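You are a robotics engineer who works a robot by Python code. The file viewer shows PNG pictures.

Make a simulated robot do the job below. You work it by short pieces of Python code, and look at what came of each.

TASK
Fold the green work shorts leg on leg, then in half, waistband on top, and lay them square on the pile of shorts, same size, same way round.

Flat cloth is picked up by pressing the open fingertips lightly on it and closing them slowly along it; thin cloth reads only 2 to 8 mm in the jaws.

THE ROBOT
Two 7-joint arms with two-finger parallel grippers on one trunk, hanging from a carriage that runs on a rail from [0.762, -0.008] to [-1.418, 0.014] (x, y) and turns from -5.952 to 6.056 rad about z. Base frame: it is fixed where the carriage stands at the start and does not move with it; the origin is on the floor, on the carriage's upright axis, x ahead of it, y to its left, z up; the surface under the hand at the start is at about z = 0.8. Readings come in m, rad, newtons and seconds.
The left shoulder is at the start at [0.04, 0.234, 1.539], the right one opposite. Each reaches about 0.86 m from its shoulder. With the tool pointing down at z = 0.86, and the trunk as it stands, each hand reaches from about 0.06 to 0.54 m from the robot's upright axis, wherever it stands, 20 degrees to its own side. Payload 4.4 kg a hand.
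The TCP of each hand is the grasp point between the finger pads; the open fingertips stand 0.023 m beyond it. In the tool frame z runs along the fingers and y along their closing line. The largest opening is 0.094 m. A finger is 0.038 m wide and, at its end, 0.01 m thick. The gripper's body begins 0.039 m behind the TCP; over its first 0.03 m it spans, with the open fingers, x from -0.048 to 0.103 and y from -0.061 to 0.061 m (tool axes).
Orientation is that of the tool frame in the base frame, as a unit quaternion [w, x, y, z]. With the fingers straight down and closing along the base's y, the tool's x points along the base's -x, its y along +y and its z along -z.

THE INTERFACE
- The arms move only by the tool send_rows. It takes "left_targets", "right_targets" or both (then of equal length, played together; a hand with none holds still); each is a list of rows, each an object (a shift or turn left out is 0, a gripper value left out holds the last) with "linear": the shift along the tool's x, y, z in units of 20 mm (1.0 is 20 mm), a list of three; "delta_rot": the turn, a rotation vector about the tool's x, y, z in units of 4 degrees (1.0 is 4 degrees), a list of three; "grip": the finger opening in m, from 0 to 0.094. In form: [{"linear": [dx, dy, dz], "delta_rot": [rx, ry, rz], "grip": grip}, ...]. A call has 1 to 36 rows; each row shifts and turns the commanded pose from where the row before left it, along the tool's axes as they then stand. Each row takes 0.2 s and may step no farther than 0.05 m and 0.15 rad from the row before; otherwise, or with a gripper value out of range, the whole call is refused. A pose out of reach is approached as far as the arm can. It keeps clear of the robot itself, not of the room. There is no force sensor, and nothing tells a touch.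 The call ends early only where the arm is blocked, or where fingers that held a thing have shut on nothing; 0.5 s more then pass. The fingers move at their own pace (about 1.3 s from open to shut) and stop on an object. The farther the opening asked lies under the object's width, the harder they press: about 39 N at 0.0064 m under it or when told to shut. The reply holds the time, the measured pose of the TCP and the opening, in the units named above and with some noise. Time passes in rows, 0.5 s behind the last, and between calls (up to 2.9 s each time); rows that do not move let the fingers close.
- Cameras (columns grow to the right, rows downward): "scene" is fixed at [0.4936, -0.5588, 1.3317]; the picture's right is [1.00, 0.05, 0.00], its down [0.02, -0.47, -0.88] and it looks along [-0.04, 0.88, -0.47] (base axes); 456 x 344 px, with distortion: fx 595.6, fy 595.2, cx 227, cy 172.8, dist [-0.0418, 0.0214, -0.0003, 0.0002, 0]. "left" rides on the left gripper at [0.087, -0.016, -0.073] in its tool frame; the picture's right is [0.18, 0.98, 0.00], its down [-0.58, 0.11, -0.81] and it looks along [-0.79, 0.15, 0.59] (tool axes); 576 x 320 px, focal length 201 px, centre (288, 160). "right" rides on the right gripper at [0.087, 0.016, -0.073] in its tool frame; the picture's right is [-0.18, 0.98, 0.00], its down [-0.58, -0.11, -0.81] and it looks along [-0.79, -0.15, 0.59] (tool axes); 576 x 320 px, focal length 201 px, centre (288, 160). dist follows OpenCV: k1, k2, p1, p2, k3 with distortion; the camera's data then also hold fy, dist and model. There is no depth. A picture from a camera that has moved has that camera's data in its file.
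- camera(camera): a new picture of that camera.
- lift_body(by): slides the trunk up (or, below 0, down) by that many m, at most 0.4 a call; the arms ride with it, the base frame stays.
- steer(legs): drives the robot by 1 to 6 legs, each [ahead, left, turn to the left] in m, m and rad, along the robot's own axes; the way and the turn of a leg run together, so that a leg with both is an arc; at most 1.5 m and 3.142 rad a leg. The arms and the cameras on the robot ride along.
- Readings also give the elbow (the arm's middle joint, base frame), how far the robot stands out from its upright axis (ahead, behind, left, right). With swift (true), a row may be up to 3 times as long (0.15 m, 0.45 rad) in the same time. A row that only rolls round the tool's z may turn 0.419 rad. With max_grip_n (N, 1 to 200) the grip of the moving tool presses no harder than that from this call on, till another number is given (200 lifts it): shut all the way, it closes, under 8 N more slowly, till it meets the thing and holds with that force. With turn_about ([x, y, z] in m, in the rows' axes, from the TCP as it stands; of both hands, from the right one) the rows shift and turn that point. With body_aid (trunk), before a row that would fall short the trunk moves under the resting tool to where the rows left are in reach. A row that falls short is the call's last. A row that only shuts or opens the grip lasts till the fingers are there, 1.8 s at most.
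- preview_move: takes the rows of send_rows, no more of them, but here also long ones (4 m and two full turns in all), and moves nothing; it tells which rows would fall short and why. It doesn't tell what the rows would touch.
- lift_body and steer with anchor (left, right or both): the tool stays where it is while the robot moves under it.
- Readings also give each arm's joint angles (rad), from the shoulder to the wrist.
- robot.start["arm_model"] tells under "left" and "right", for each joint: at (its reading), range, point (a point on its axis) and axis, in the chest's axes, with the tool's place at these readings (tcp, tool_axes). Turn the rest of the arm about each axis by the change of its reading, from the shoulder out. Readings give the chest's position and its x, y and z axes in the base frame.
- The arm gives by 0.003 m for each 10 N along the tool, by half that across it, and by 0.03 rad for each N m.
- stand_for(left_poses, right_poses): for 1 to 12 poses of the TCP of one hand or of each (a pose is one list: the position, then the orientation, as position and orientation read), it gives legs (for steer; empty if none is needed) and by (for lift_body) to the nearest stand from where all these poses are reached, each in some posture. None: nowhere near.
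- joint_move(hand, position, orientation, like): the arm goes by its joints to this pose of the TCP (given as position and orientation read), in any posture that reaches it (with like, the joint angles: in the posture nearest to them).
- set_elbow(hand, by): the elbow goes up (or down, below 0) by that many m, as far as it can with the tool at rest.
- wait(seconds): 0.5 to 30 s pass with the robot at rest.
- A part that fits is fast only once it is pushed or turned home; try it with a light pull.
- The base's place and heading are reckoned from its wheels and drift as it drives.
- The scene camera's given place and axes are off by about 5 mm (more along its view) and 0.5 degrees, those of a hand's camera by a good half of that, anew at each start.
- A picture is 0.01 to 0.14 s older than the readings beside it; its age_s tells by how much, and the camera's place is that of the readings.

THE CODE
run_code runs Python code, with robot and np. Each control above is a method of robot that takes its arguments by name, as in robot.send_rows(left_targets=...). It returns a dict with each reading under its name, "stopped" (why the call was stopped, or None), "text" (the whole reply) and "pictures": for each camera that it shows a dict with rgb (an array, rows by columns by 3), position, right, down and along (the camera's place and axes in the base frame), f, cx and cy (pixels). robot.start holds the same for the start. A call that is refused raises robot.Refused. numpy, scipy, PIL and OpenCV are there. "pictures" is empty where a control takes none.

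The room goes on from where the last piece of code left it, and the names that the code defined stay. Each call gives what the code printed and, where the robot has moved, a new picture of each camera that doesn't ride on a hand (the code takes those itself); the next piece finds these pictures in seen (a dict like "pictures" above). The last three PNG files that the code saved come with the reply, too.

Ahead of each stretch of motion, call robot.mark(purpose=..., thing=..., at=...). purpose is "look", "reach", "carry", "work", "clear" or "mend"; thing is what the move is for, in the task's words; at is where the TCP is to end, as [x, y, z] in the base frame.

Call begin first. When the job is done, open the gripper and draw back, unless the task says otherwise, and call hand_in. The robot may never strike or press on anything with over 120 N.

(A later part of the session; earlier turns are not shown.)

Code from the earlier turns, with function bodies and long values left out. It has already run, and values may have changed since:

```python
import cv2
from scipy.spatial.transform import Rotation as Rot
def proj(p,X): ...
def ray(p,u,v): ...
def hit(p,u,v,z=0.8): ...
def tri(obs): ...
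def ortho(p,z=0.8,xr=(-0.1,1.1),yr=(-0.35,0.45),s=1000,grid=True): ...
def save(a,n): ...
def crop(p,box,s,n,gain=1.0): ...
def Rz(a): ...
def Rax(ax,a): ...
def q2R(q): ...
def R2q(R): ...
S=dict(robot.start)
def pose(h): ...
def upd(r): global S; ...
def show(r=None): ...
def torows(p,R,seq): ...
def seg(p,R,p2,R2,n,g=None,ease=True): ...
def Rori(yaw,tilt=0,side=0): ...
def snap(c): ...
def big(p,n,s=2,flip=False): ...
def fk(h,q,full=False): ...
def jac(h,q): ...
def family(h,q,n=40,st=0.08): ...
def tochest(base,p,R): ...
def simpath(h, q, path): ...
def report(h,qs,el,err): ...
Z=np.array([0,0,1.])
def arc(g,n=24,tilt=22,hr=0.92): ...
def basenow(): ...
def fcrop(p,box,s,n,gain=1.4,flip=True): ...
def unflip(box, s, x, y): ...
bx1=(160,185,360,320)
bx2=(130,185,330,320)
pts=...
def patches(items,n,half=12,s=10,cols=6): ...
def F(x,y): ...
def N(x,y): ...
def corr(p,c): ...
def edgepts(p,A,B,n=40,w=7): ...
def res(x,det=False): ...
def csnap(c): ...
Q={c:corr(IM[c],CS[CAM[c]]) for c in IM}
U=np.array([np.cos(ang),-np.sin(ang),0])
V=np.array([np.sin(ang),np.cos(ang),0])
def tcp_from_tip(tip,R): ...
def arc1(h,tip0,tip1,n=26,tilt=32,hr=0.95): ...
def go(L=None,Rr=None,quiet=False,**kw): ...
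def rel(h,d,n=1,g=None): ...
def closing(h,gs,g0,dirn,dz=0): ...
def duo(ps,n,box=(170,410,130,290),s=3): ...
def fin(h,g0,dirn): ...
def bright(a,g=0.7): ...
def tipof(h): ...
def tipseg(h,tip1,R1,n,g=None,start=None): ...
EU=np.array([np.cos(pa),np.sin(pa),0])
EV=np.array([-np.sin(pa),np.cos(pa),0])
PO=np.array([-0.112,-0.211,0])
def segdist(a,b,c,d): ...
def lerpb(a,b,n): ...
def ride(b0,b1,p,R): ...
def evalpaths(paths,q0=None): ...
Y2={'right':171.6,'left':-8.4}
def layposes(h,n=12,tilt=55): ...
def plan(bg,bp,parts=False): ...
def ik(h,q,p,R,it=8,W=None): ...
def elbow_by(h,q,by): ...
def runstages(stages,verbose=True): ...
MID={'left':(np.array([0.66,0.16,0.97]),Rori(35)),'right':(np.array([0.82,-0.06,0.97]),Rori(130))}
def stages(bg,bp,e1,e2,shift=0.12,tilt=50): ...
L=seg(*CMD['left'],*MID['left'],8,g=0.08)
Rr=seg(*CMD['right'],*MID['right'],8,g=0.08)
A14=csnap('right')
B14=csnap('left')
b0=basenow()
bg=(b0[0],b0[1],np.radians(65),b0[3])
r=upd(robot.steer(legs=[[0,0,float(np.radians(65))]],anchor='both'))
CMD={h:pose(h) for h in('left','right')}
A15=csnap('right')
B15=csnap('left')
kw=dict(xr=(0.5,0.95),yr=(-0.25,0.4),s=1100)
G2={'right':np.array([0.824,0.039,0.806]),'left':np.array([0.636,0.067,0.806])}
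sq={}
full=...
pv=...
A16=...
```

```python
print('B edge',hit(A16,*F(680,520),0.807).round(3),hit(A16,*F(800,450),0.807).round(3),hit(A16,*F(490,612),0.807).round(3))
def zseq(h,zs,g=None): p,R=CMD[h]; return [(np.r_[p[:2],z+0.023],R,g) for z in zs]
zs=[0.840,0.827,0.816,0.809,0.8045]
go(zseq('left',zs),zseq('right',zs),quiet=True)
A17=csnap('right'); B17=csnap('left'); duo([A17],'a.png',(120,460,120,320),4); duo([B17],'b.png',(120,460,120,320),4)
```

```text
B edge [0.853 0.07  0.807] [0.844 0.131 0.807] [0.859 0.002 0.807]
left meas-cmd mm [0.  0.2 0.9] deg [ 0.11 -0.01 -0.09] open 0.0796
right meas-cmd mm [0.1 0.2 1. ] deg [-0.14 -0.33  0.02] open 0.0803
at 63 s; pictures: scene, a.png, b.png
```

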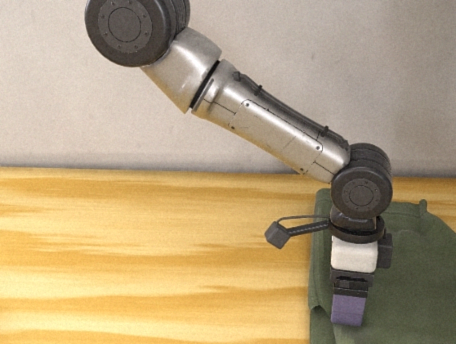

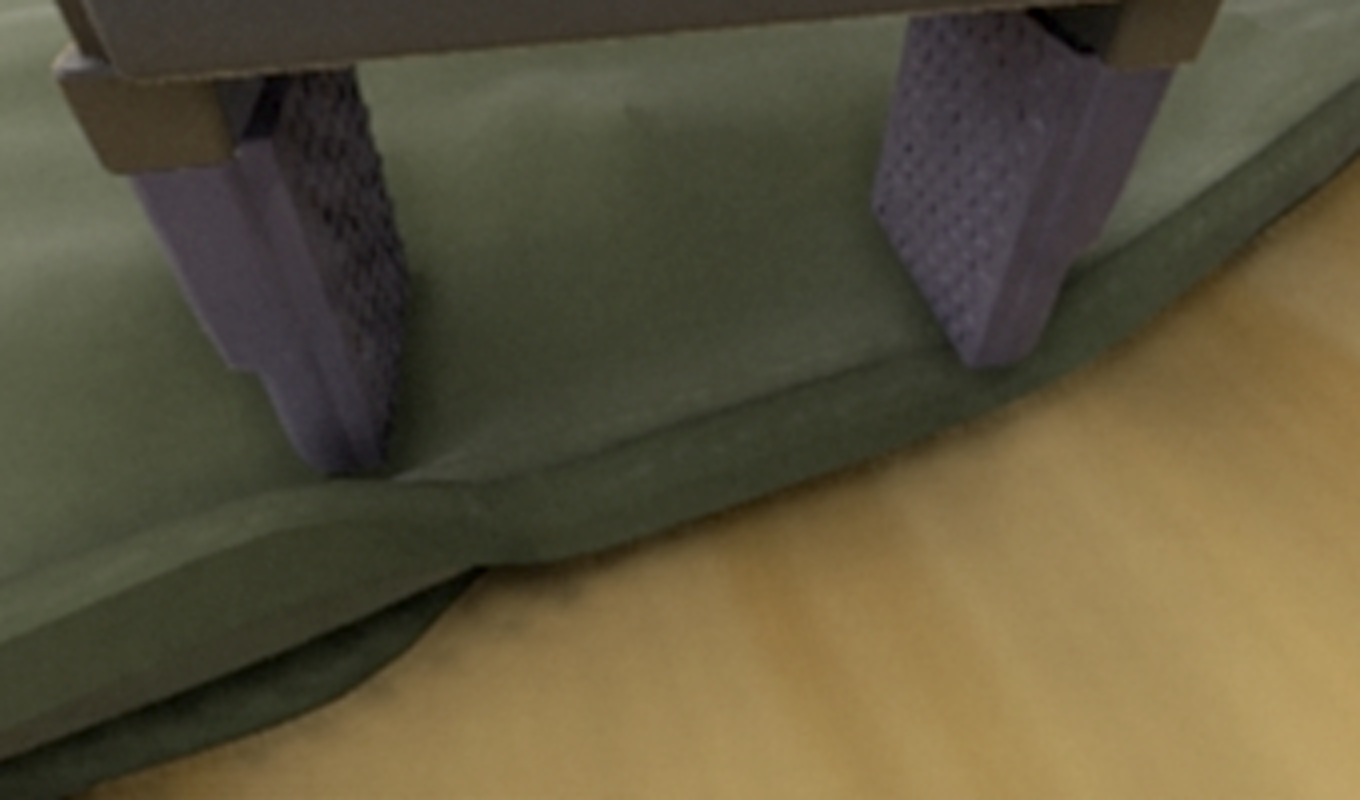

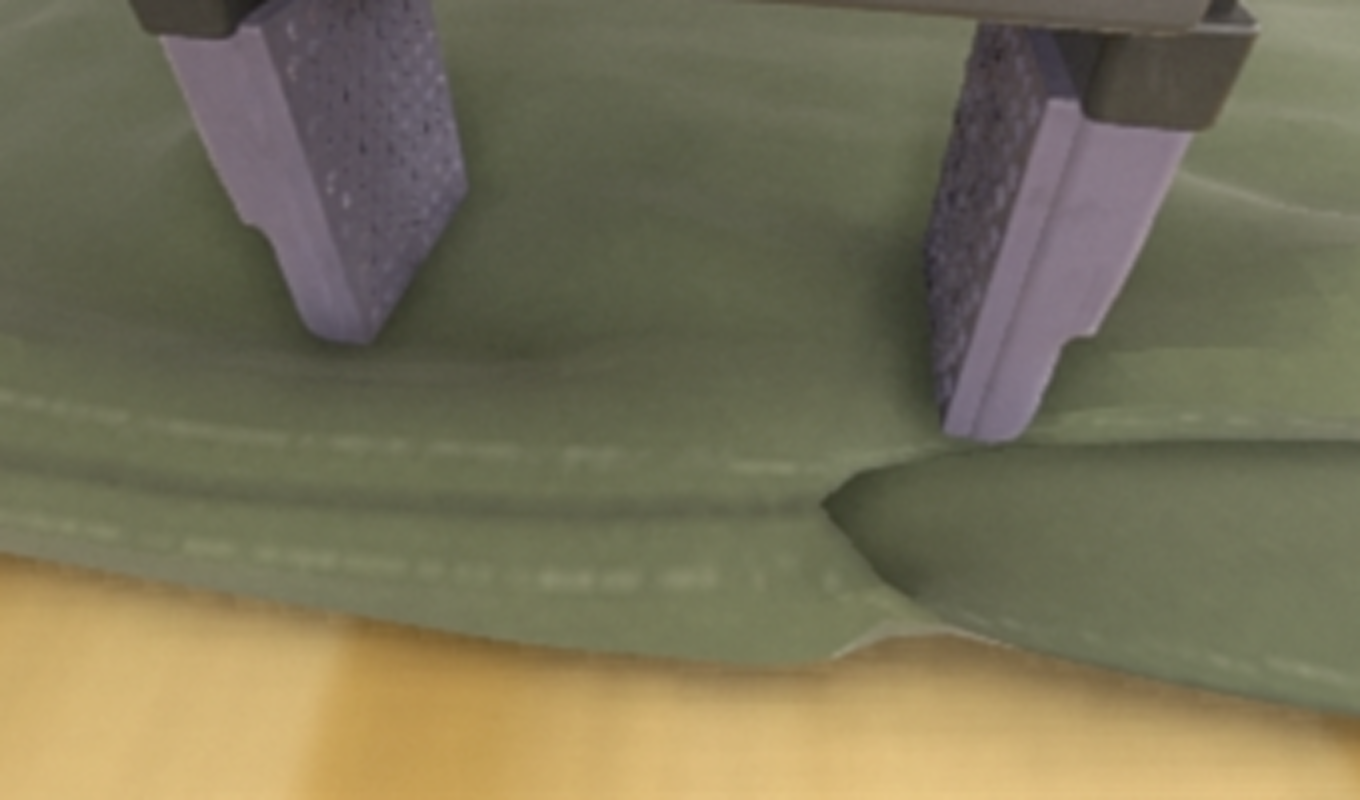

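```python
def cseq(h,gs,z): p,R=CMD[h]; return [(np.r_[p[:2],z+0.023],R,g) for g in gs]
gs=[0.074,0.066,0.058,0.050]
go(cseq('left',gs,0.8037),cseq('right',gs,0.8037),quiet=True); print(S['clock'])
A18=csnap('right'); B18=csnap('left'); big(A18,'a.png',flip=True); big(B18,'b.png',flip=True)
duo([A18,B18],'c.png',(170,410,140,320),3)
```

```text
left meas-cmd mm [0.5 0.7 1.3] deg [ 0.1  -0.24  0.14] open 0.0495
right meas-cmd mm [0.2 0.9 1.5] deg [-0.01 -0.11  0.25] open 0.0484
65.7
at 66 s; pictures: scene, a.png, b.png, c.png
```

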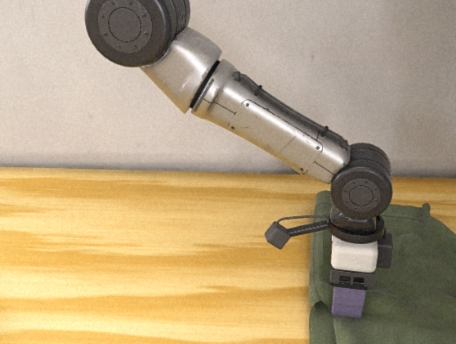

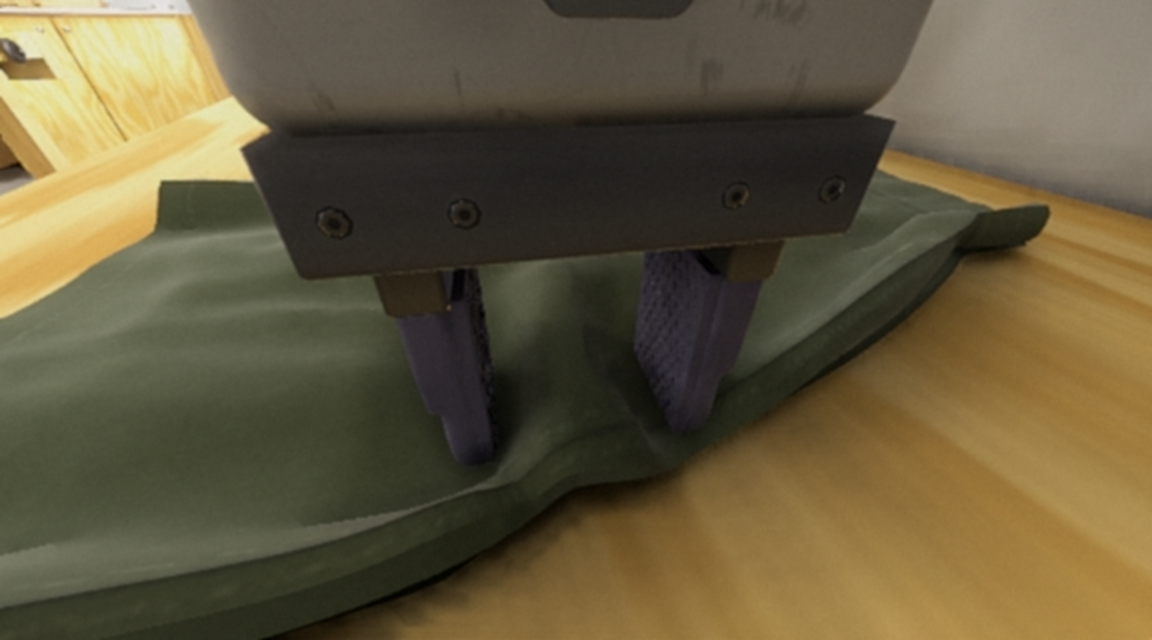

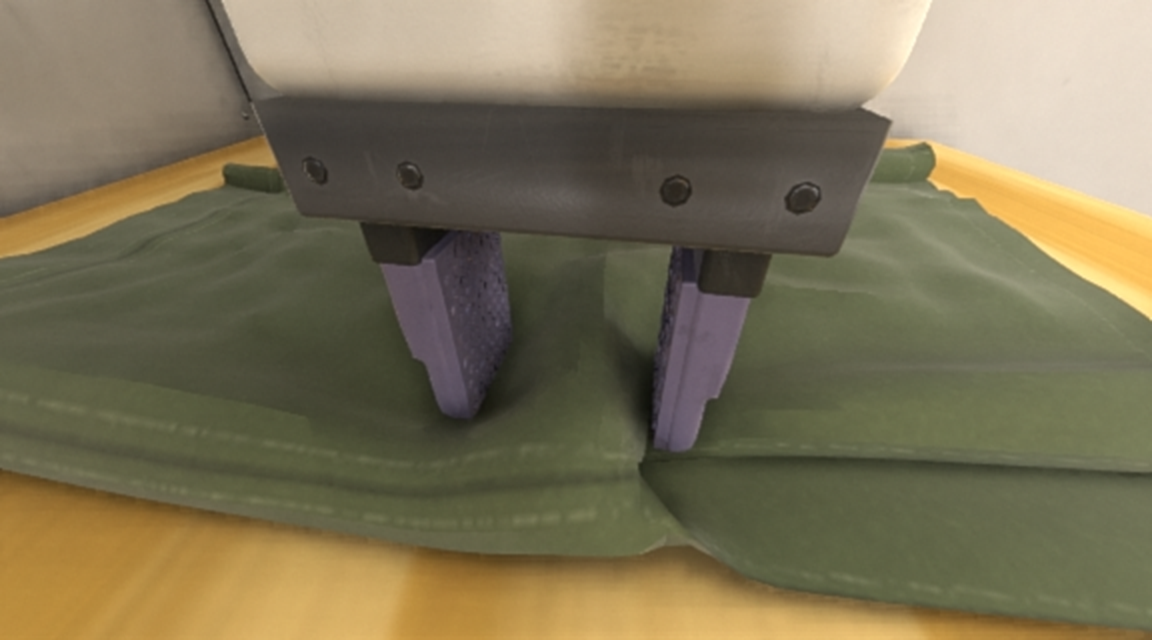

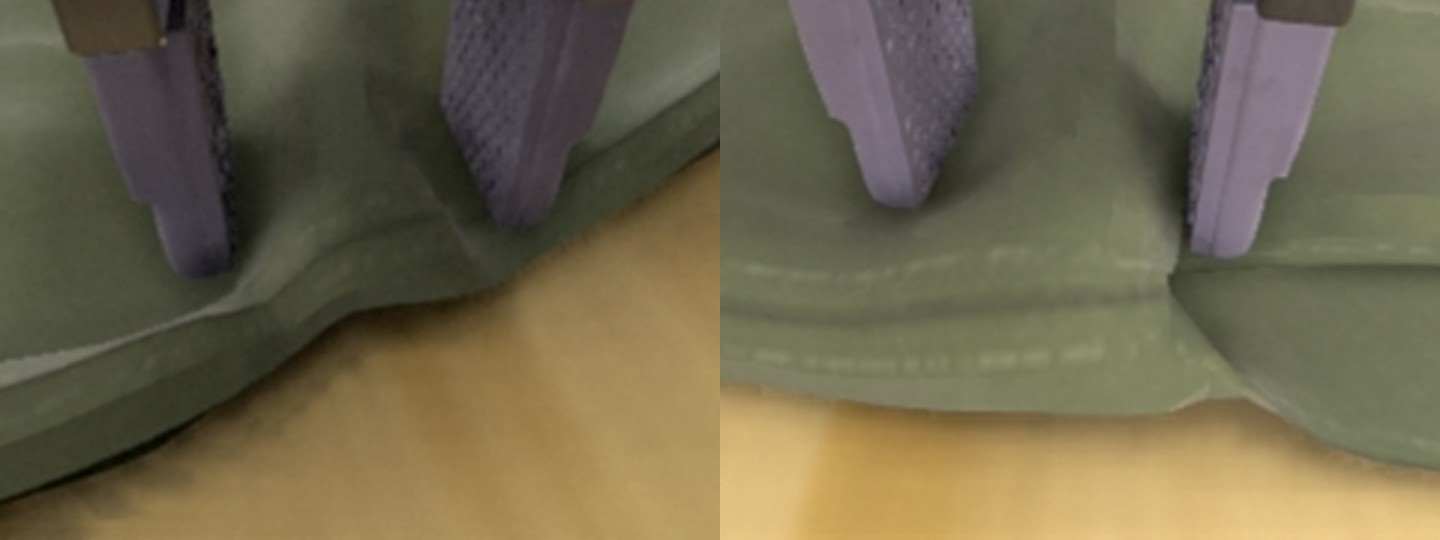

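```python
gs=[0.042,0.034,0.026,0.018,0.0]
go(cseq('left',gs,0.8037),cseq('right',gs,0.8037),quiet=True); print(S['clock'])
A19=csnap('right'); B19=csnap('left'); big(A19,'a.png',flip=True); big(B19,'b.png',flip=True)
duo([A19,B19],'c.png',(170,410,140,320),3)
```

```text
left meas-cmd mm [1.  1.2 1.4] deg [ 0.33 -0.25 -0.09] open 0.0121
right meas-cmd mm [0.6 2.7 3.2] deg [0.36 0.2  0.25] open 0.0113
69.7
at 70 s; pictures: scene, a.png, b.png, c.png
```

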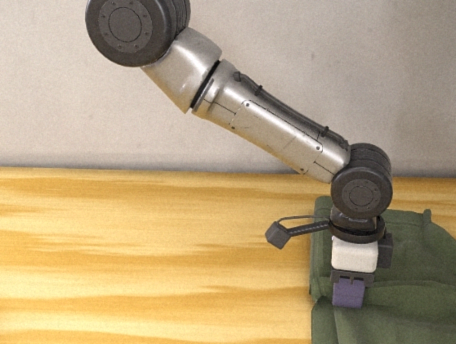

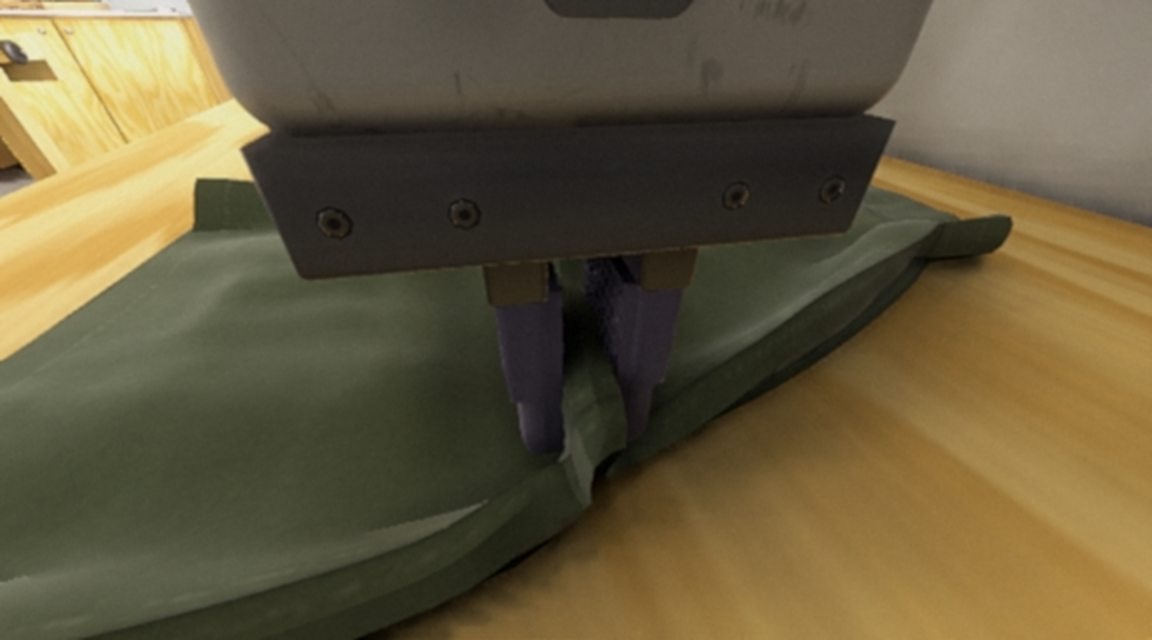

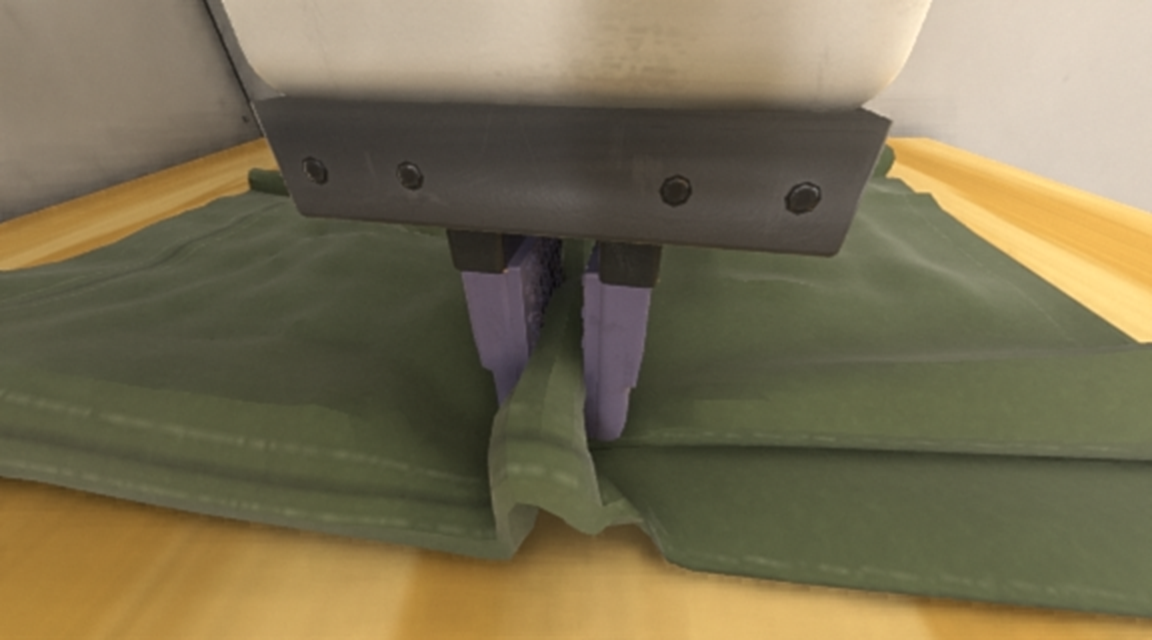

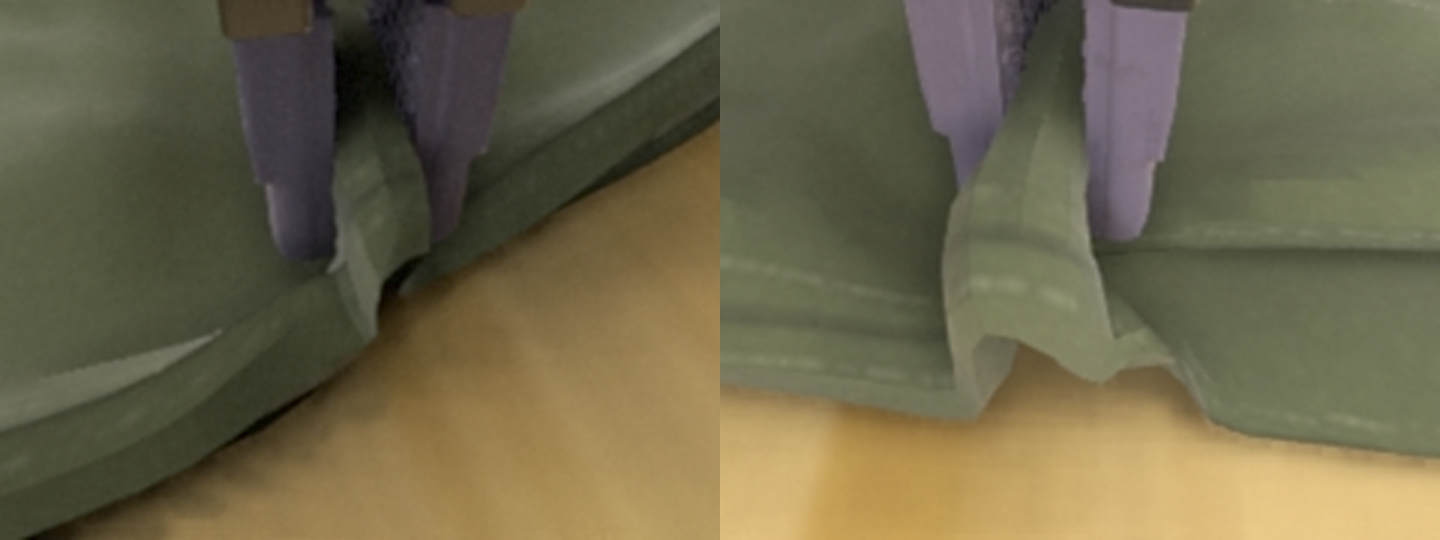

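```python
robot.mark(purpose='work',thing='green work shorts, fold in half',at=[0.70,0.057,1.105])
zs=[0.810,0.820,0.834,0.851,0.870,0.890,0.910,0.926]
go(zseq('left',zs),zseq('right',zs),quiet=True); print(S['clock'])
A20=csnap('right'); B20=csnap('left'); big(A20,'a.png',flip=True); big(B20,'b.png',flip=True)
```

```text
left meas-cmd mm [-0.7  0.4 -0.3] deg [ 0.34 -0.03 -0.09] open 0.0121
right meas-cmd mm [-0.4  0.1  0.5] deg [-0.21  0.25  0.25] open 0.0105
71.9
at 72 s; pictures: scene, a.png, b.png
```

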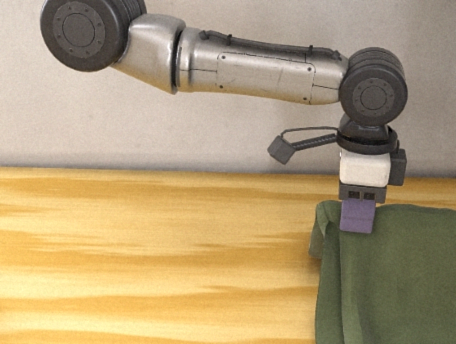

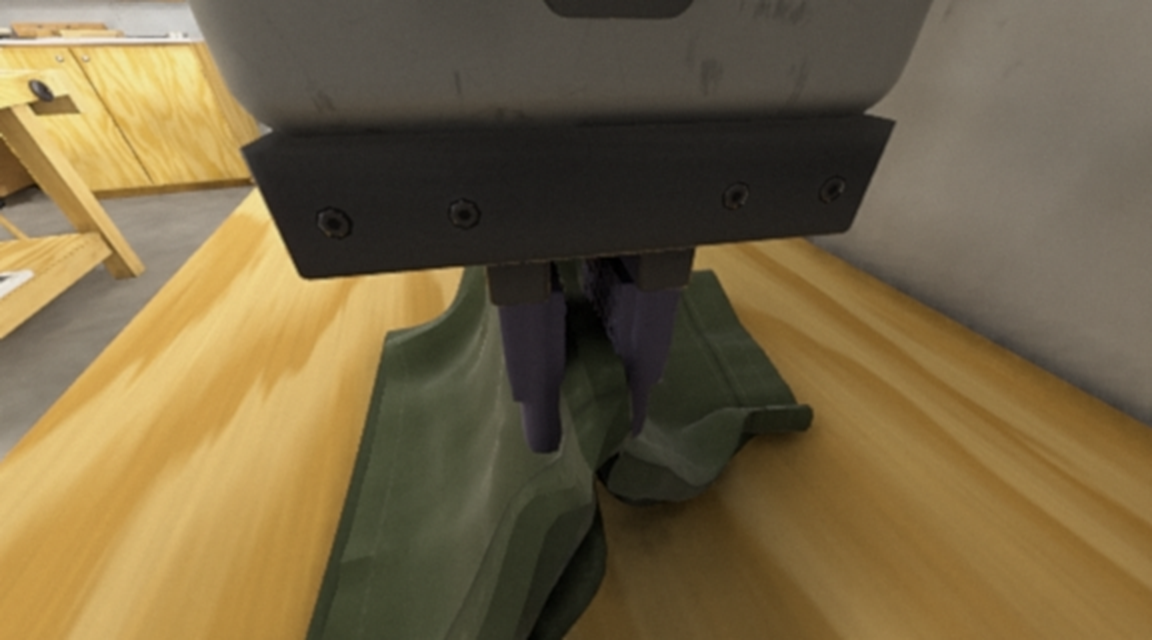

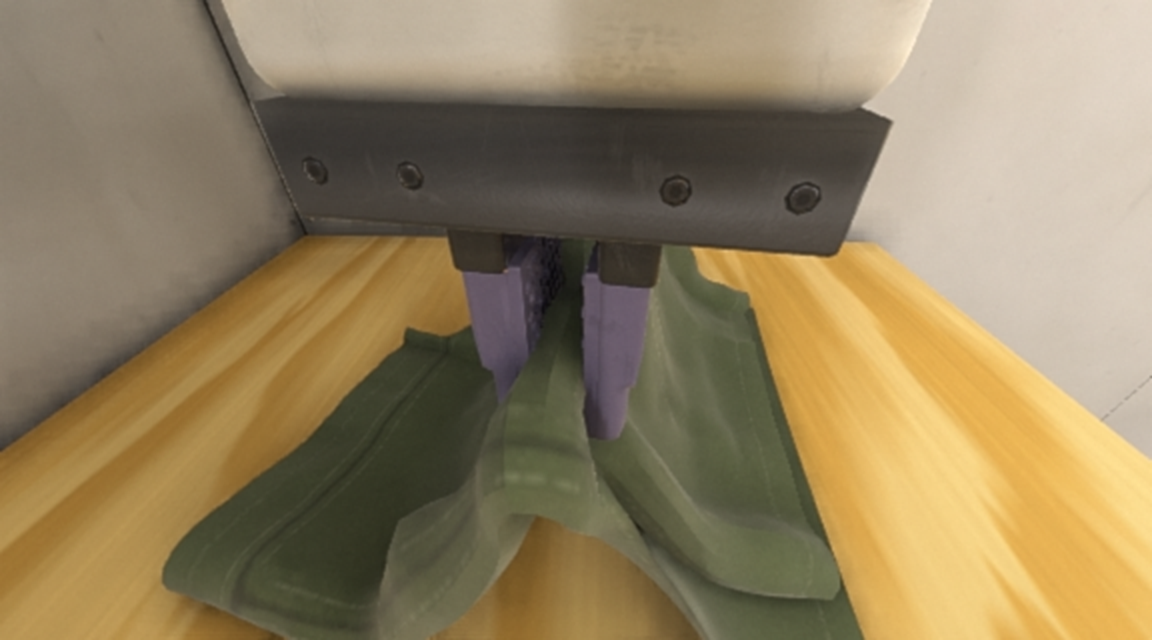

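```python
prof=[(0.940,0),(0.960,0),(0.982,0),(1.004,0),(1.025,0.002),(1.044,0.008),(1.060,0.02),(1.072,0.038),(1.080,0.062),(1.084,0.09),(1.085,0.118),(1.085,0.142),(1.085,0.161),(1.085,0.174),(1.085,0.18)]
sq={h:[(np.r_[CMD[h][0][:2],z+0.023]-s*np.array([1,0,0]),CMD[h][1],None) for z,s in prof] for h in CMD}
print(evalpaths({h:[(basenow(),a,c) for a,c,_ in sq[h]] for h in sq})[0])
pv=robot.preview_move(left_targets=torows(*CMD['left'],sq['left']),right_targets=torows(*CMD['right'],sq['right']))['text']; print(pv)
if 'every row' in pv:
    robot.mark(purpose='work',thing='green work shorts, fold in half',at=sq['right'][-1][0].round(3).tolist())
    go(sq['left'],sq['right'])
    A21=csnap('right'); B21=csnap('left'); S21=csnap('scene'); big(A21,'a.png',flip=True); big(B21,'b.png',flip=True); big(S21,'c.png')
```

```text
{'L': (array([0.97, 0.38, 1.23, 0.15, 2.77, 0.02, 2.95]), np.float64(0.0)), 'R': (array([0.63, 0.82, 1.83, 0.04, 2.46, 0.19, 1.69]), np.float64(0.0)), 'xmax': np.float64(0.87), 'ymax': np.float64(0.13), 'arms': np.float64(0.19), 'cam': np.float64(0.41)}
every row is in reach
stopped None t 75.6
left [0.4564, 0.0673, 1.1079] [-0.002, 0.074, 0.997, 0.002] open 0.0121 elbow [0.148, 0.136, 1.188] q [-0.178, 0.414, -1.346, 2.36, -0.093, -1.922, 0.061]
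right [0.6435, 0.0389, 1.1082] [0.002, 0.997, -0.071, -0.001] open 0.0105 elbow [0.761, -0.262, 1.221] q [-0.504, 0.421, -0.738, 2.459, -0.059, -1.819, -1.063]
base [0.4759, -0.0022, 1.12] out [0.27, 0.19, 0.43, 0.45] chest [0.4765, -0.0043, 1.5393]
left meas-cmd mm [ 0.4  0.3 -0.1] deg [ 0.25  0.21 -0.09] open 0.0121
right meas-cmd mm [-0.5 -0.1  0.2] deg [-0.22  0.13  0.25] open 0.0105
at 78 s; pictures: scene, a.png, b.png, c.png
```

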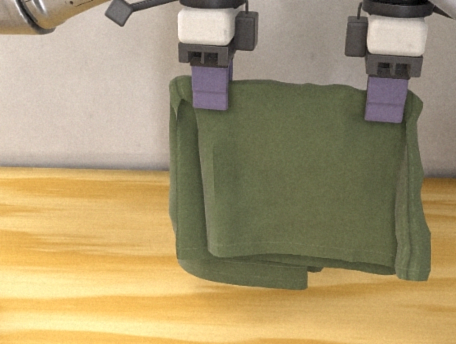

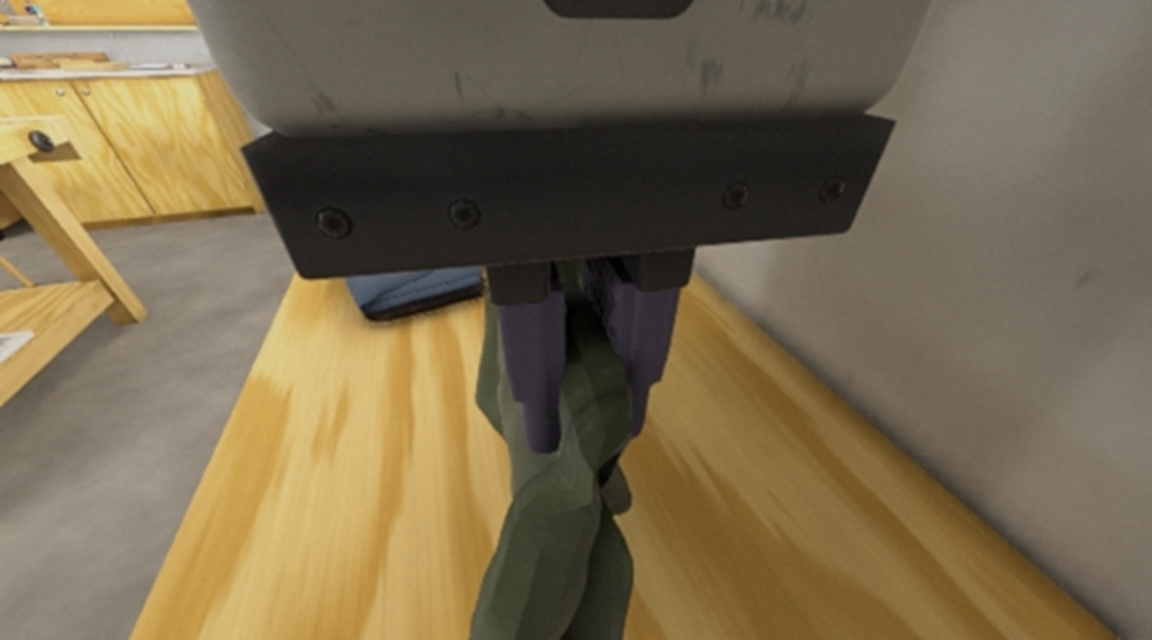

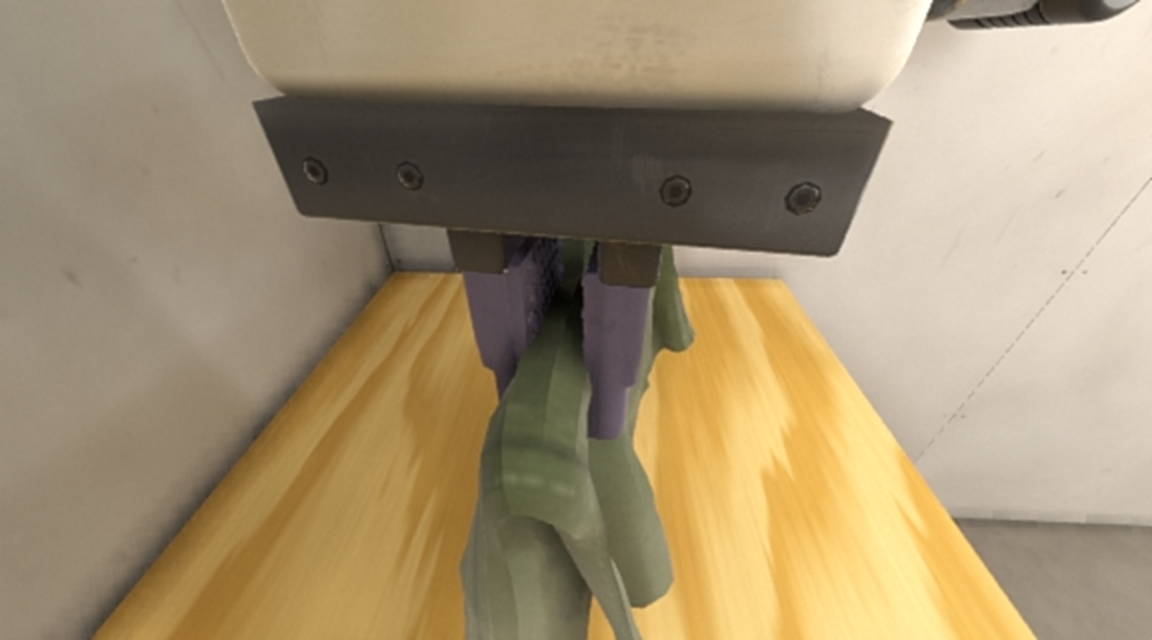

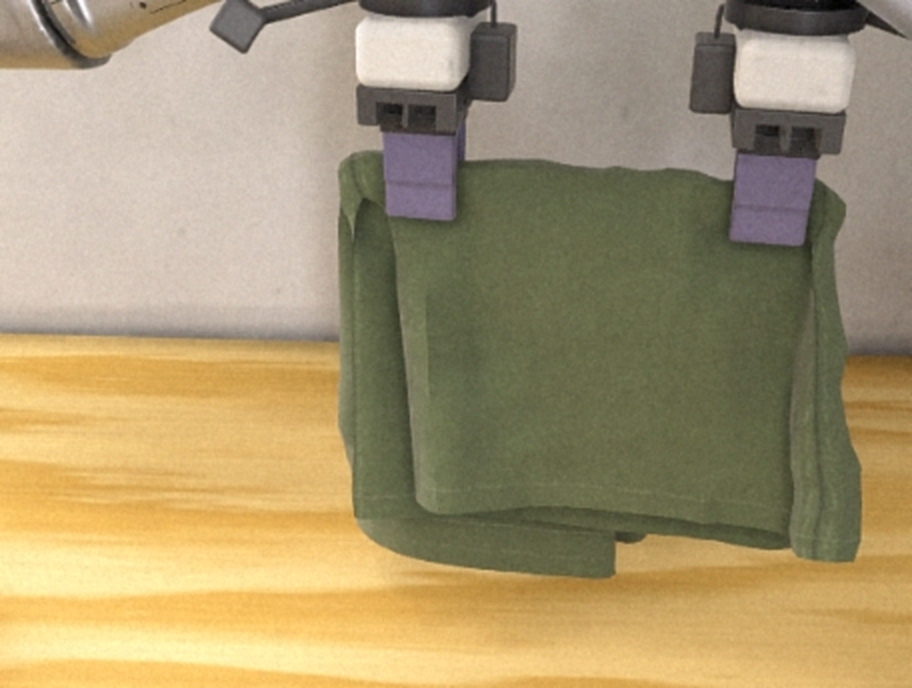

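```python
pl,pr=pose('left')[0],pose('right')[0]
def hitplane(p,u,v,off=0):
    d=ray(p,u,v); t=((pl+off*V-p['position'])@V)/(d@V); X=p['position']+t*d
    return np.round([(X-pl)@U,X[2]],3)
for n,(x,y,off) in {'seat top':(340,165,0),'ridge':(600,168,0),'outer top':(845,205,0),'B inner hem':(355,517,0),'T inner hem':(425,508,-0.025),'T outer hem':(856,560,-0.02),'waist outer':(614,576,0.015),'waist seat':(380,548,0.02),'waist lip':(645,540,0.03)}.items():
    print(n,hitplane(S21,*N(x,y),off))
print('pile corner now',hit(A21,*F(376,322),0.806).round(3),' before',hit(Q['A1'],*unflip(bx1,6,622,701),0.806).round(3))
QA1,QA2,QA3=Q['A1'],Q['A2'],Q['A3']
for k,(a,b) in pts.items():
    X,e=tri([(QA1,*unflip(bx1,6,*a)),(QA2,*unflip(bx2,6,*b))]); print(k,X.round(4),'uv',((X-PO)@EU).round(3),((X-PO)@EV).round(3))
for z in (0.835,0.84):
    for n,X in(('fold outer',hit(QA1,*unflip(bx1,6,586,645),z)),('fold mid',hit(QA1,*unflip(bx1,6,240,325),z)),('fold seat',hit(QA2,*unflip(bx2,6,65,310),z)),('waist seat',hit(QA2,*unflip(bx2,6,726,56),z)),('waist outer',hit(QA2,*unflip(bx2,6,1005,161),z))):
        print(z,n,X.round(3),((X-PO)@EU).round(3),((X-PO)@EV).round(3))
```

```text
seat top [-0.05  1.11]
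ridge [0.096 1.118]
outer top [0.227 1.107]
B inner hem [-0.051  0.866]
T inner hem [0.002 0.898]
T outer hem [0.263 0.892]
waist outer [0.121 0.831]
waist seat [-0.041  0.826]
waist lip [0.139 0.852]
pile corner now [ 0.147 -0.12   0.806]  before [ 0.146 -0.125  0.806]
waist seat [-0.1967  0.0566  0.835 ] uv -0.012 0.28
waist outer [-0.0116  0.1028  0.837 ] uv 0.179 0.277
hem top [0.1054 0.0608 0.8358] uv 0.281 0.205
hem low [0.1321 0.0492 0.837 ] uv 0.304 0.187
brown hem [0.1355 0.0522 0.821 ] uv 0.308 0.189
brown hem low [0.1274 0.0514 0.8047] uv 0.3 0.19
brown waist [-0.0099  0.1035  0.8194] uv 0.181 0.277
brown waist low [-0.0057  0.1037  0.8075] uv 0.185 0.276
0.835 fold outer [ 0.151 -0.135  0.835] 0.274 0.005
0.835 fold mid [-0.08  -0.197  0.835] 0.035 0.005
0.835 fold seat [-0.124 -0.207  0.835] -0.01 0.007
0.835 waist seat [-0.197  0.057  0.835] -0.011 0.28
0.835 waist outer [-0.015  0.105  0.835] 0.176 0.28
0.84 fold outer [ 0.156 -0.136  0.84 ] 0.278 0.002
0.84 fold mid [-0.071 -0.198  0.84 ] 0.044 0.002
0.84 fold seat [-0.113 -0.205  0.84 ] 0.001 0.006
0.84 waist seat [-0.184  0.053  0.84 ] -0.0 0.273
0.84 waist outer [-0.007  0.1    0.84 ] 0.183 0.273
at 78 s; pictures: none, as the robot has not moved
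```

```python
from scipy.interpolate import PchipInterpolator
DH=float(np.linalg.norm(CMD['right'][0]-CMD['left'][0])); print(DH)
UU={'left':0.049,'right':0.049+DH}
KEY=np.array([ # v, z of the fingertips, tilt
[0.385,1.075,0],[0.345,1.040,2],[0.305,1.020,6],[0.245,1.006,14],[0.190,0.974,24],[0.135,0.930,35],[0.085,0.888,45],[0.042,0.860,52]])
def laypath(h,n=24,key=KEY,po=None,eu=None,uu=None):
    po=PO if po is None else po; eu=EU if eu is None else eu; ev=np.cross(Z,eu); uu=uu or UU
    s=np.r_[0,np.cumsum(np.linalg.norm(np.diff(key[:,:2],axis=0),axis=1))]; f=PchipInterpolator(s/s[-1],key); out=[]
    yaw=np.degrees(np.arctan2(eu[1],eu[0]))+(180 if h=='right' else 0)
    for t in np.linspace(0,1,n+1):
        v,z,tl=f(t); R=Rax(eu,tl)@Rori(yaw); out.append((tcp_from_tip(po+uu[h]*eu+v*ev+z*Z,R),R,None))
    return out
b0=basenow()
for hp,bpx,tz,e in[(100,-0.03,1.54,None),(100,-0.03,1.54,-0.1),(95,-0.04,1.54,-0.1),(88,-0.05,1.54,-0.1),(100,-0.01,1.54,-0.1)]:
    bp=(bpx,0.002,np.radians(hp),tz); print(hp,bpx,e)
    pre={h:ride(bp,b0,*laypath(h)[0][:2]) for h in CMD}
    st=[('fwd',{h:[(b0,a,c) for a,c,_ in seg(*CMD[h],*pre[h],5)] for h in CMD})]
    if e: st.append(('elbow',{'right':e}))
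    st.append(('lay',{h:[(bp,a,c) for a,c,_ in laypath(h)] for h in CMD}))
    runstages(st); print('   ',pre['left'][0].round(3),pre['right'][0].round(3))
```

```text
0.19007366992826744
100 -0.03 None
   fwd {'L': (([1.01, 0.84, 1.26, 0.15, 2.55, 0.1 , 2.77]), (0.0)), 'R': (([0.68, 0.58, 1.84, 0.08, 2.81, 0.08, 1.95]), (0.0)), 'xmax': (0.75), 'ymax': (0.24), 'arms': (0.189), 'cam': (0.42)} 
      elbows [0.14 0.24 1.21] [ 0.71 -0.16  1.17] q [ 0.08  0.55 -1.11  2.31  0.32 -1.82 -0.24] [-0.28  0.18 -0.66  2.25 -0.04 -1.93 -1.  ] dq 0.1
   lay {'L': (([0.66, 0.46, 0.88, 0.21, 1.54, 0.19, 2.  ]), (0.0)), 'R': (([0.26, 0.58, 1.52, 0.26, 0.86, 0.08, 2.  ]), (0.0)), 'xmax': (0.36), 'ymax': (0.22), 'arms': (0.19), 'cam': (0.42)} 
      elbows [-0.23 -0.18  1.21] [ 0.28 -0.14  1.25] q [-0.5   0.06 -1.68  0.69 -1.33 -1.55  1.  ] [-0.72  0.21 -1.05  0.9  -2.01 -1.17  0.92] dq 0.21
    [0.466 0.214 1.097] [0.644 0.148 1.097]
100 -0.03 -0.1
   fwd {'L': (([1.01, 0.84, 1.26, 0.15, 2.55, 0.1 , 2.77]), (0.0)), 'R': (([0.68, 0.58, 1.84, 0.08, 2.81, 0.08, 1.95]), (0.0)), 'xmax': (0.75), 'ymax': (0.24), 'arms': (0.189), 'cam': (0.42)} 
      elbows [0.14 0.24 1.21] [ 0.71 -0.16  1.17] q [ 0.08  0.55 -1.11  2.31  0.32 -1.82 -0.24] [-0.28  0.18 -0.66  2.25 -0.04 -1.93 -1.  ] dq 0.1
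   lay {'L': (([0.66, 0.46, 0.88, 0.21, 1.54, 0.19, 2.  ]), (0.0)), 'R': (([0.32, 0.62, 1.44, 0.26, 0.92, 0.08, 2.08]), (0.0)), 'xmax': (0.38), 'ymax': (0.22), 'arms': (0.19), 'cam': (0.44)} 
      elbows [-0.23 -0.18  1.21] [ 0.29 -0.13  1.24] q [-0.5   0.06 -1.68  0.69 -1.33 -1.55  1.  ] [-0.69  0.22 -1.12  0.9  -1.94 -1.2   0.91] dq 0.21
    [0.466 0.214 1.097] [0.644 0.148 1.097]
95 -0.04 -0.1
   fwd {'L': (([1.  , 0.84, 1.26, 0.14, 2.58, 0.1 , 2.84]), (0.0)), 'R': (([0.69, 0.58, 1.84, 0.08, 2.81, 0.07, 1.94]), (0.0)), 'xmax': (0.75), 'ymax': (0.23), 'arms': (0.19), 'cam': (0.42)} 
      elbows [0.13 0.23 1.21] [ 0.72 -0.15  1.17] q [ 0.03  0.57 -1.1   2.33  0.29 -1.82 -0.16] [-0.24  0.17 -0.69  2.23 -0.02 -1.94 -1.05] dq 0.1
   lay {'L': (([0.64, 0.33, 0.89, 0.19, 1.58, 0.19, 1.91]), (0.0)), 'R': (([0.3 , 0.61, 1.48, 0.28, 0.86, 0.07, 2.  ]), (0.0)), 'xmax': (0.36), 'ymax': (0.22), 'arms': (0.19), 'cam': (0.41)} 
      elbows [-0.2  -0.16  1.22] [ 0.29 -0.16  1.25] q [-0.51 -0.07 -1.67  0.52 -1.28 -1.57  1.09] [-0.7   0.3  -1.08  0.98 -2.01 -1.12  0.89] dq 0.27
    [0.456 0.207 1.097] [0.639 0.157 1.097]
88 -0.05 -0.1
   fwd {'L': (([0.99, 0.85, 1.26, 0.13, 2.61, 0.1 , 2.94]), (0.0)), 'R': (([0.7 , 0.56, 1.82, 0.09, 2.81, 0.06, 1.88]), (0.0)), 'xmax': (0.75), 'ymax': (0.22), 'arms': (0.19), 'cam': (0.43)} 
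      elbows [0.12 0.22 1.21] [ 0.72 -0.13  1.17] q [-0.03  0.59 -1.07  2.36  0.25 -1.8  -0.06] [-0.19  0.16 -0.74  2.19 -0.01 -1.95 -1.12] dq 0.09
   lay {'L': (([0.62, 0.08, 0.92, 0.06, 1.64, 0.2 , 1.69]), (0.0064)), 'R': (([0.27, 0.58, 1.53, 0.3 , 0.77, 0.06, 1.9 ]), (0.0)), 'xmax': (0.35), 'ymax': (0.22), 'arms': (0.19), 'cam': (0.38)} 
      elbows [-0.14 -0.13  1.24] [ 0.29 -0.19  1.26] q [-0.54 -0.33 -1.64  0.1  -1.22 -1.54  1.31] [-0.71  0.39 -1.03  1.08 -2.09 -1.    0.88] dq 0.52
    [0.439 0.199 1.097] [0.627 0.171 1.097]
100 -0.01 -0.1
   fwd {'L': (([1.01, 0.85, 1.26, 0.14, 2.52, 0.1 , 2.76]), (0.0)), 'R': (([0.69, 0.53, 1.84, 0.08, 2.79, 0.07, 1.95]), (0.0)), 'xmax': (0.75), 'ymax': (0.25), 'arms': (0.189), 'cam': (0.42)} 
      elbows [0.13 0.25 1.22] [ 0.7  -0.15  1.17] q [ 0.08  0.61 -1.09  2.32  0.35 -1.79 -0.25] [-0.26  0.13 -0.69  2.22 -0.07 -1.94 -0.99] dq 0.11
   lay {'L': (([0.65, 0.52, 0.93, 0.19, 1.49, 0.22, 2.02]), (0.0)), 'R': (([0.4 , 0.59, 1.36, 0.29, 1.01, 0.07, 2.11]), (0.0)), 'xmax': (0.39), 'ymax': (0.22), 'arms': (0.19), 'cam': (0.45)} 
      elbows [-0.23 -0.18  1.21] [ 0.3  -0.12  1.24] q [-0.51  0.12 -1.64  0.76 -1.37 -1.53  0.98] [-0.65  0.2  -1.21  0.89 -1.86 -1.24  0.87] dq 0.19
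    [0.45  0.226 1.097] [0.628 0.159 1.097]
at 78 s; pictures: none, as the robot has not moved
```

```python
bp=(-0.02,0.002,np.radians(100),b0[3])
pre={h:ride(bp,b0,*laypath(h)[0][:2]) for h in CMD}
def pairseg(pre,n):
    # rigid pair: move the midpoint straight, turn the pair about it
    m0=(CMD['left'][0]+CMD['right'][0])/2; m1=(pre['left'][0]+pre['right'][0])/2
    out={}
    for h in CMD:
        d0=CMD[h][0]-m0; d1=pre[h][0]-m1; out[h]=[]
        for (m,R,_),t in zip(seg(m0,CMD[h][1],m1,pre[h][1],n),np.linspace(0,1,n+1)[1:]):
            t=0.5*t+0.5*t*t*(3-2*t); d=d0+(d1-d0)*t; d*=(np.linalg.norm(d0)*(1-t)+np.linalg.norm(d1)*t)/np.linalg.norm(d); out[h].append((m+d,R,None))
    return out
sq=pairseg(pre,8)
full={h:sq[h]+[(*ride(bp,b0,a,c),None) for a,c,_ in laypath(h)[1:]] for h in CMD}
pv=robot.preview_move(left_targets=torows(*CMD['left'],full['left']),right_targets=torows(*CMD['right'],full['right']))['text']; print(pv)
if 'every row' in pv:
    robot.mark(purpose='carry',thing='green work shorts to the pile of shorts',at=laypath('right')[-1][0].round(3).tolist())
    go(sq['left'],sq['right'],quiet=True)
    d=np.array(bp[:2])-np.array(b0[:2]); hd=bp[2]
    legs=[[0,0,float(bp[2]-b0[2])],[float(d@[np.cos(hd),np.sin(hd)]),float(d@[-np.sin(hd),np.cos(hd)]),0]]; print(legs)
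    r=upd(robot.steer(legs=legs)); show(r)
    CMD={h:pose(h) for h in CMD}
    A22=csnap('right'); B22=csnap('left'); big(A22,'a.png',flip=True); big(B22,'b.png',flip=True)
```

```text
every row is in reach
left meas-cmd mm [0.2 0.3 0.1] deg [0.02 0.11 0.06] open 0.0121
right meas-cmd mm [-0.2  0.5  0.4] deg [ 0.02  0.11 -0.16] open 0.0105
[[0, 0, 0.6223485983033412], [0.0924206090556078, 0.4878630658512596, 0]]
stopped None t 85.5
left [-0.1587, 0.1703, 1.0983] [-0.001, -0.137, 0.991, 0.0] open 0.0117 elbow [-0.434, 0.002, 1.212] q [0.073, 0.576, -1.096, 2.316, 0.328, -1.812, -0.243]
right [0.0241, 0.221, 1.0984] [0.0, 0.991, 0.134, -0.002] open 0.0097 elbow [0.265, 0.017, 1.173] q [-0.262, 0.162, -0.681, 2.241, -0.044, -1.936, -0.977]
base [-0.0128, -0.0018, 1.752] out [0.27, 0.11, 0.49, 0.35] chest [-0.0123, -0.0004, 1.5393]
at 87 s; pictures: scene, a.png, b.png
```

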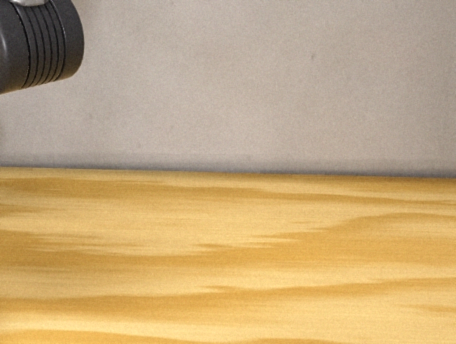

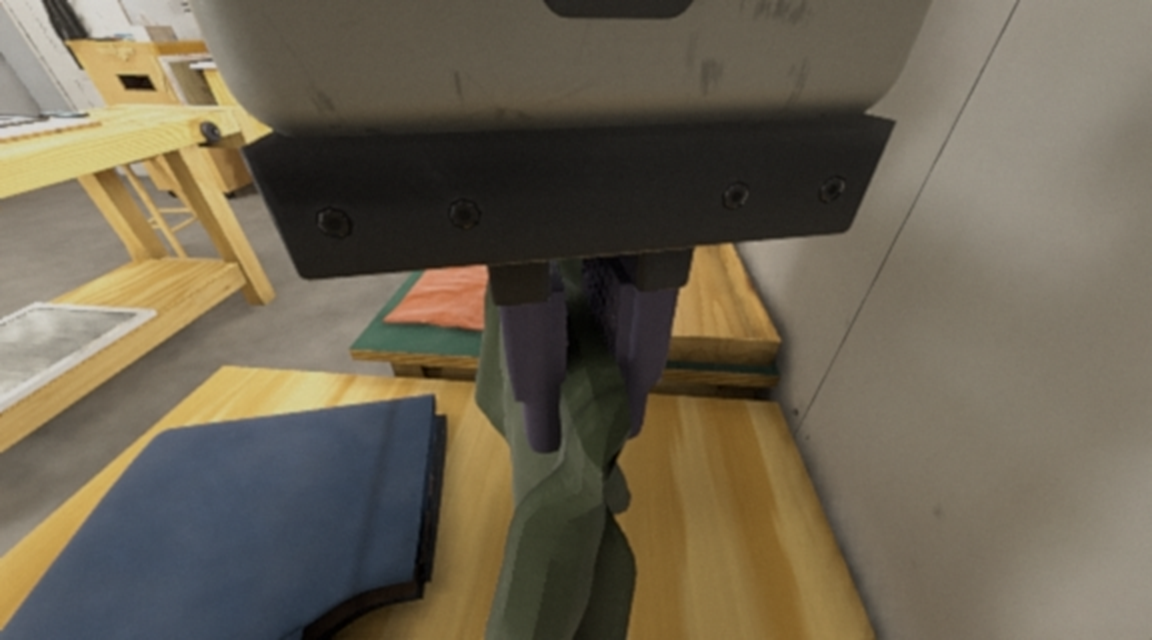

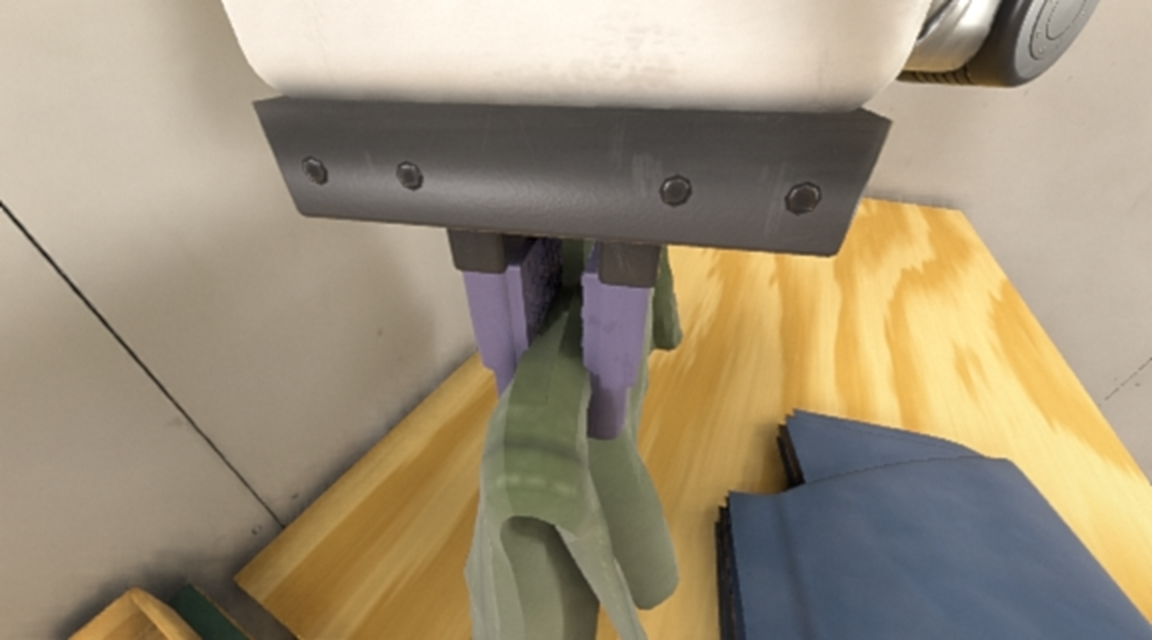

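```python
X,e=tri([(A22,*F(416,582)),(B22,*F(729,492))]); print('waist outer',X.round(4),e)
def uv(X): return np.round([(X-PO)@EU,(X-PO)@EV],3)
for z in(0.835,0.84):
    print(z,{n:uv(hit(p,*F(x,y),z)).tolist() for n,(p,x,y) in {'waist seat':(A22,435,395),'waist outer':(A22,416,582),'fold seat':(A22,163,432),'fold mid':(A22,2,638),'waist outer L':(B22,729,492),'fold outer':(B22,1008,460),'fold mid L':(B22,1150,638),'hem':(B22,795,409)}.items()})
def porth(p,z,ur=(-0.12,0.42),vr=(-0.12,0.45),s=1200):
    us=np.arange(ur[0],ur[1],1/s); vs=np.arange(vr[1],vr[0],-1/s); A,B=np.meshgrid(us,vs)
    X=PO+A[...,None]*EU+B[...,None]*EV+z*Z; u,v=proj(p,X)
    im=bright(cv2.remap(p['rgb'],u.astype('f4'),v.astype('f4'),cv2.INTER_CUBIC)); ov=im.copy()
    for a in np.arange(-0.1,0.41,0.1):
        c=int(round((a-ur[0])*s)); cv2.line(ov,(c,0),(c,im.shape[0]),(255,255,255),1); r_=int(round((vr[1]-a)*s)); cv2.line(ov,(0,r_),(im.shape[1],r_),(255,255,255),1)
        for t in(im,ov): cv2.putText(t,f'{a:.1f}',(c+2,12),0,0.45,(255,0,0),1); cv2.putText(t,f'{a:.1f}',(2,r_-2),0,0.45,(255,0,0),1)
    return cv2.addWeighted(im,0.65,ov,0.35,0)
save(np.hstack([porth(A22,0.838),porth(B22,0.838)]),'a.png')
print(uv(CMD['left'][0]),uv(CMD['right'][0]))
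```

```text
waist outer [-0.0041  0.0959  0.8321] [array([ 2.4, -0.2]), array([2.1, 0.1])]
0.835 {'waist seat': [-0.007, 0.269], 'waist outer': [0.186, 0.272], 'fold seat': [-0.005, -0.001], 'fold mid': [0.17, -0.001], 'waist outer L': [0.183, 0.265], 'fold outer': [0.267, 0.002], 'fold mid L': [0.129, -0.001], 'hem': [0.295, 0.185]}
0.84 {'waist seat': [-0.002, 0.27], 'waist outer': [0.188, 0.274], 'fold seat': [0.0, 0.005], 'fold mid': [0.172, 0.005], 'waist outer L': [0.18, 0.267], 'fold outer': [0.263, 0.008], 'fold mid L': [0.126, 0.004], 'hem': [0.29, 0.188]}
[0.055 0.38 ] [0.245 0.381]
at 87 s; pictures: a.png
```

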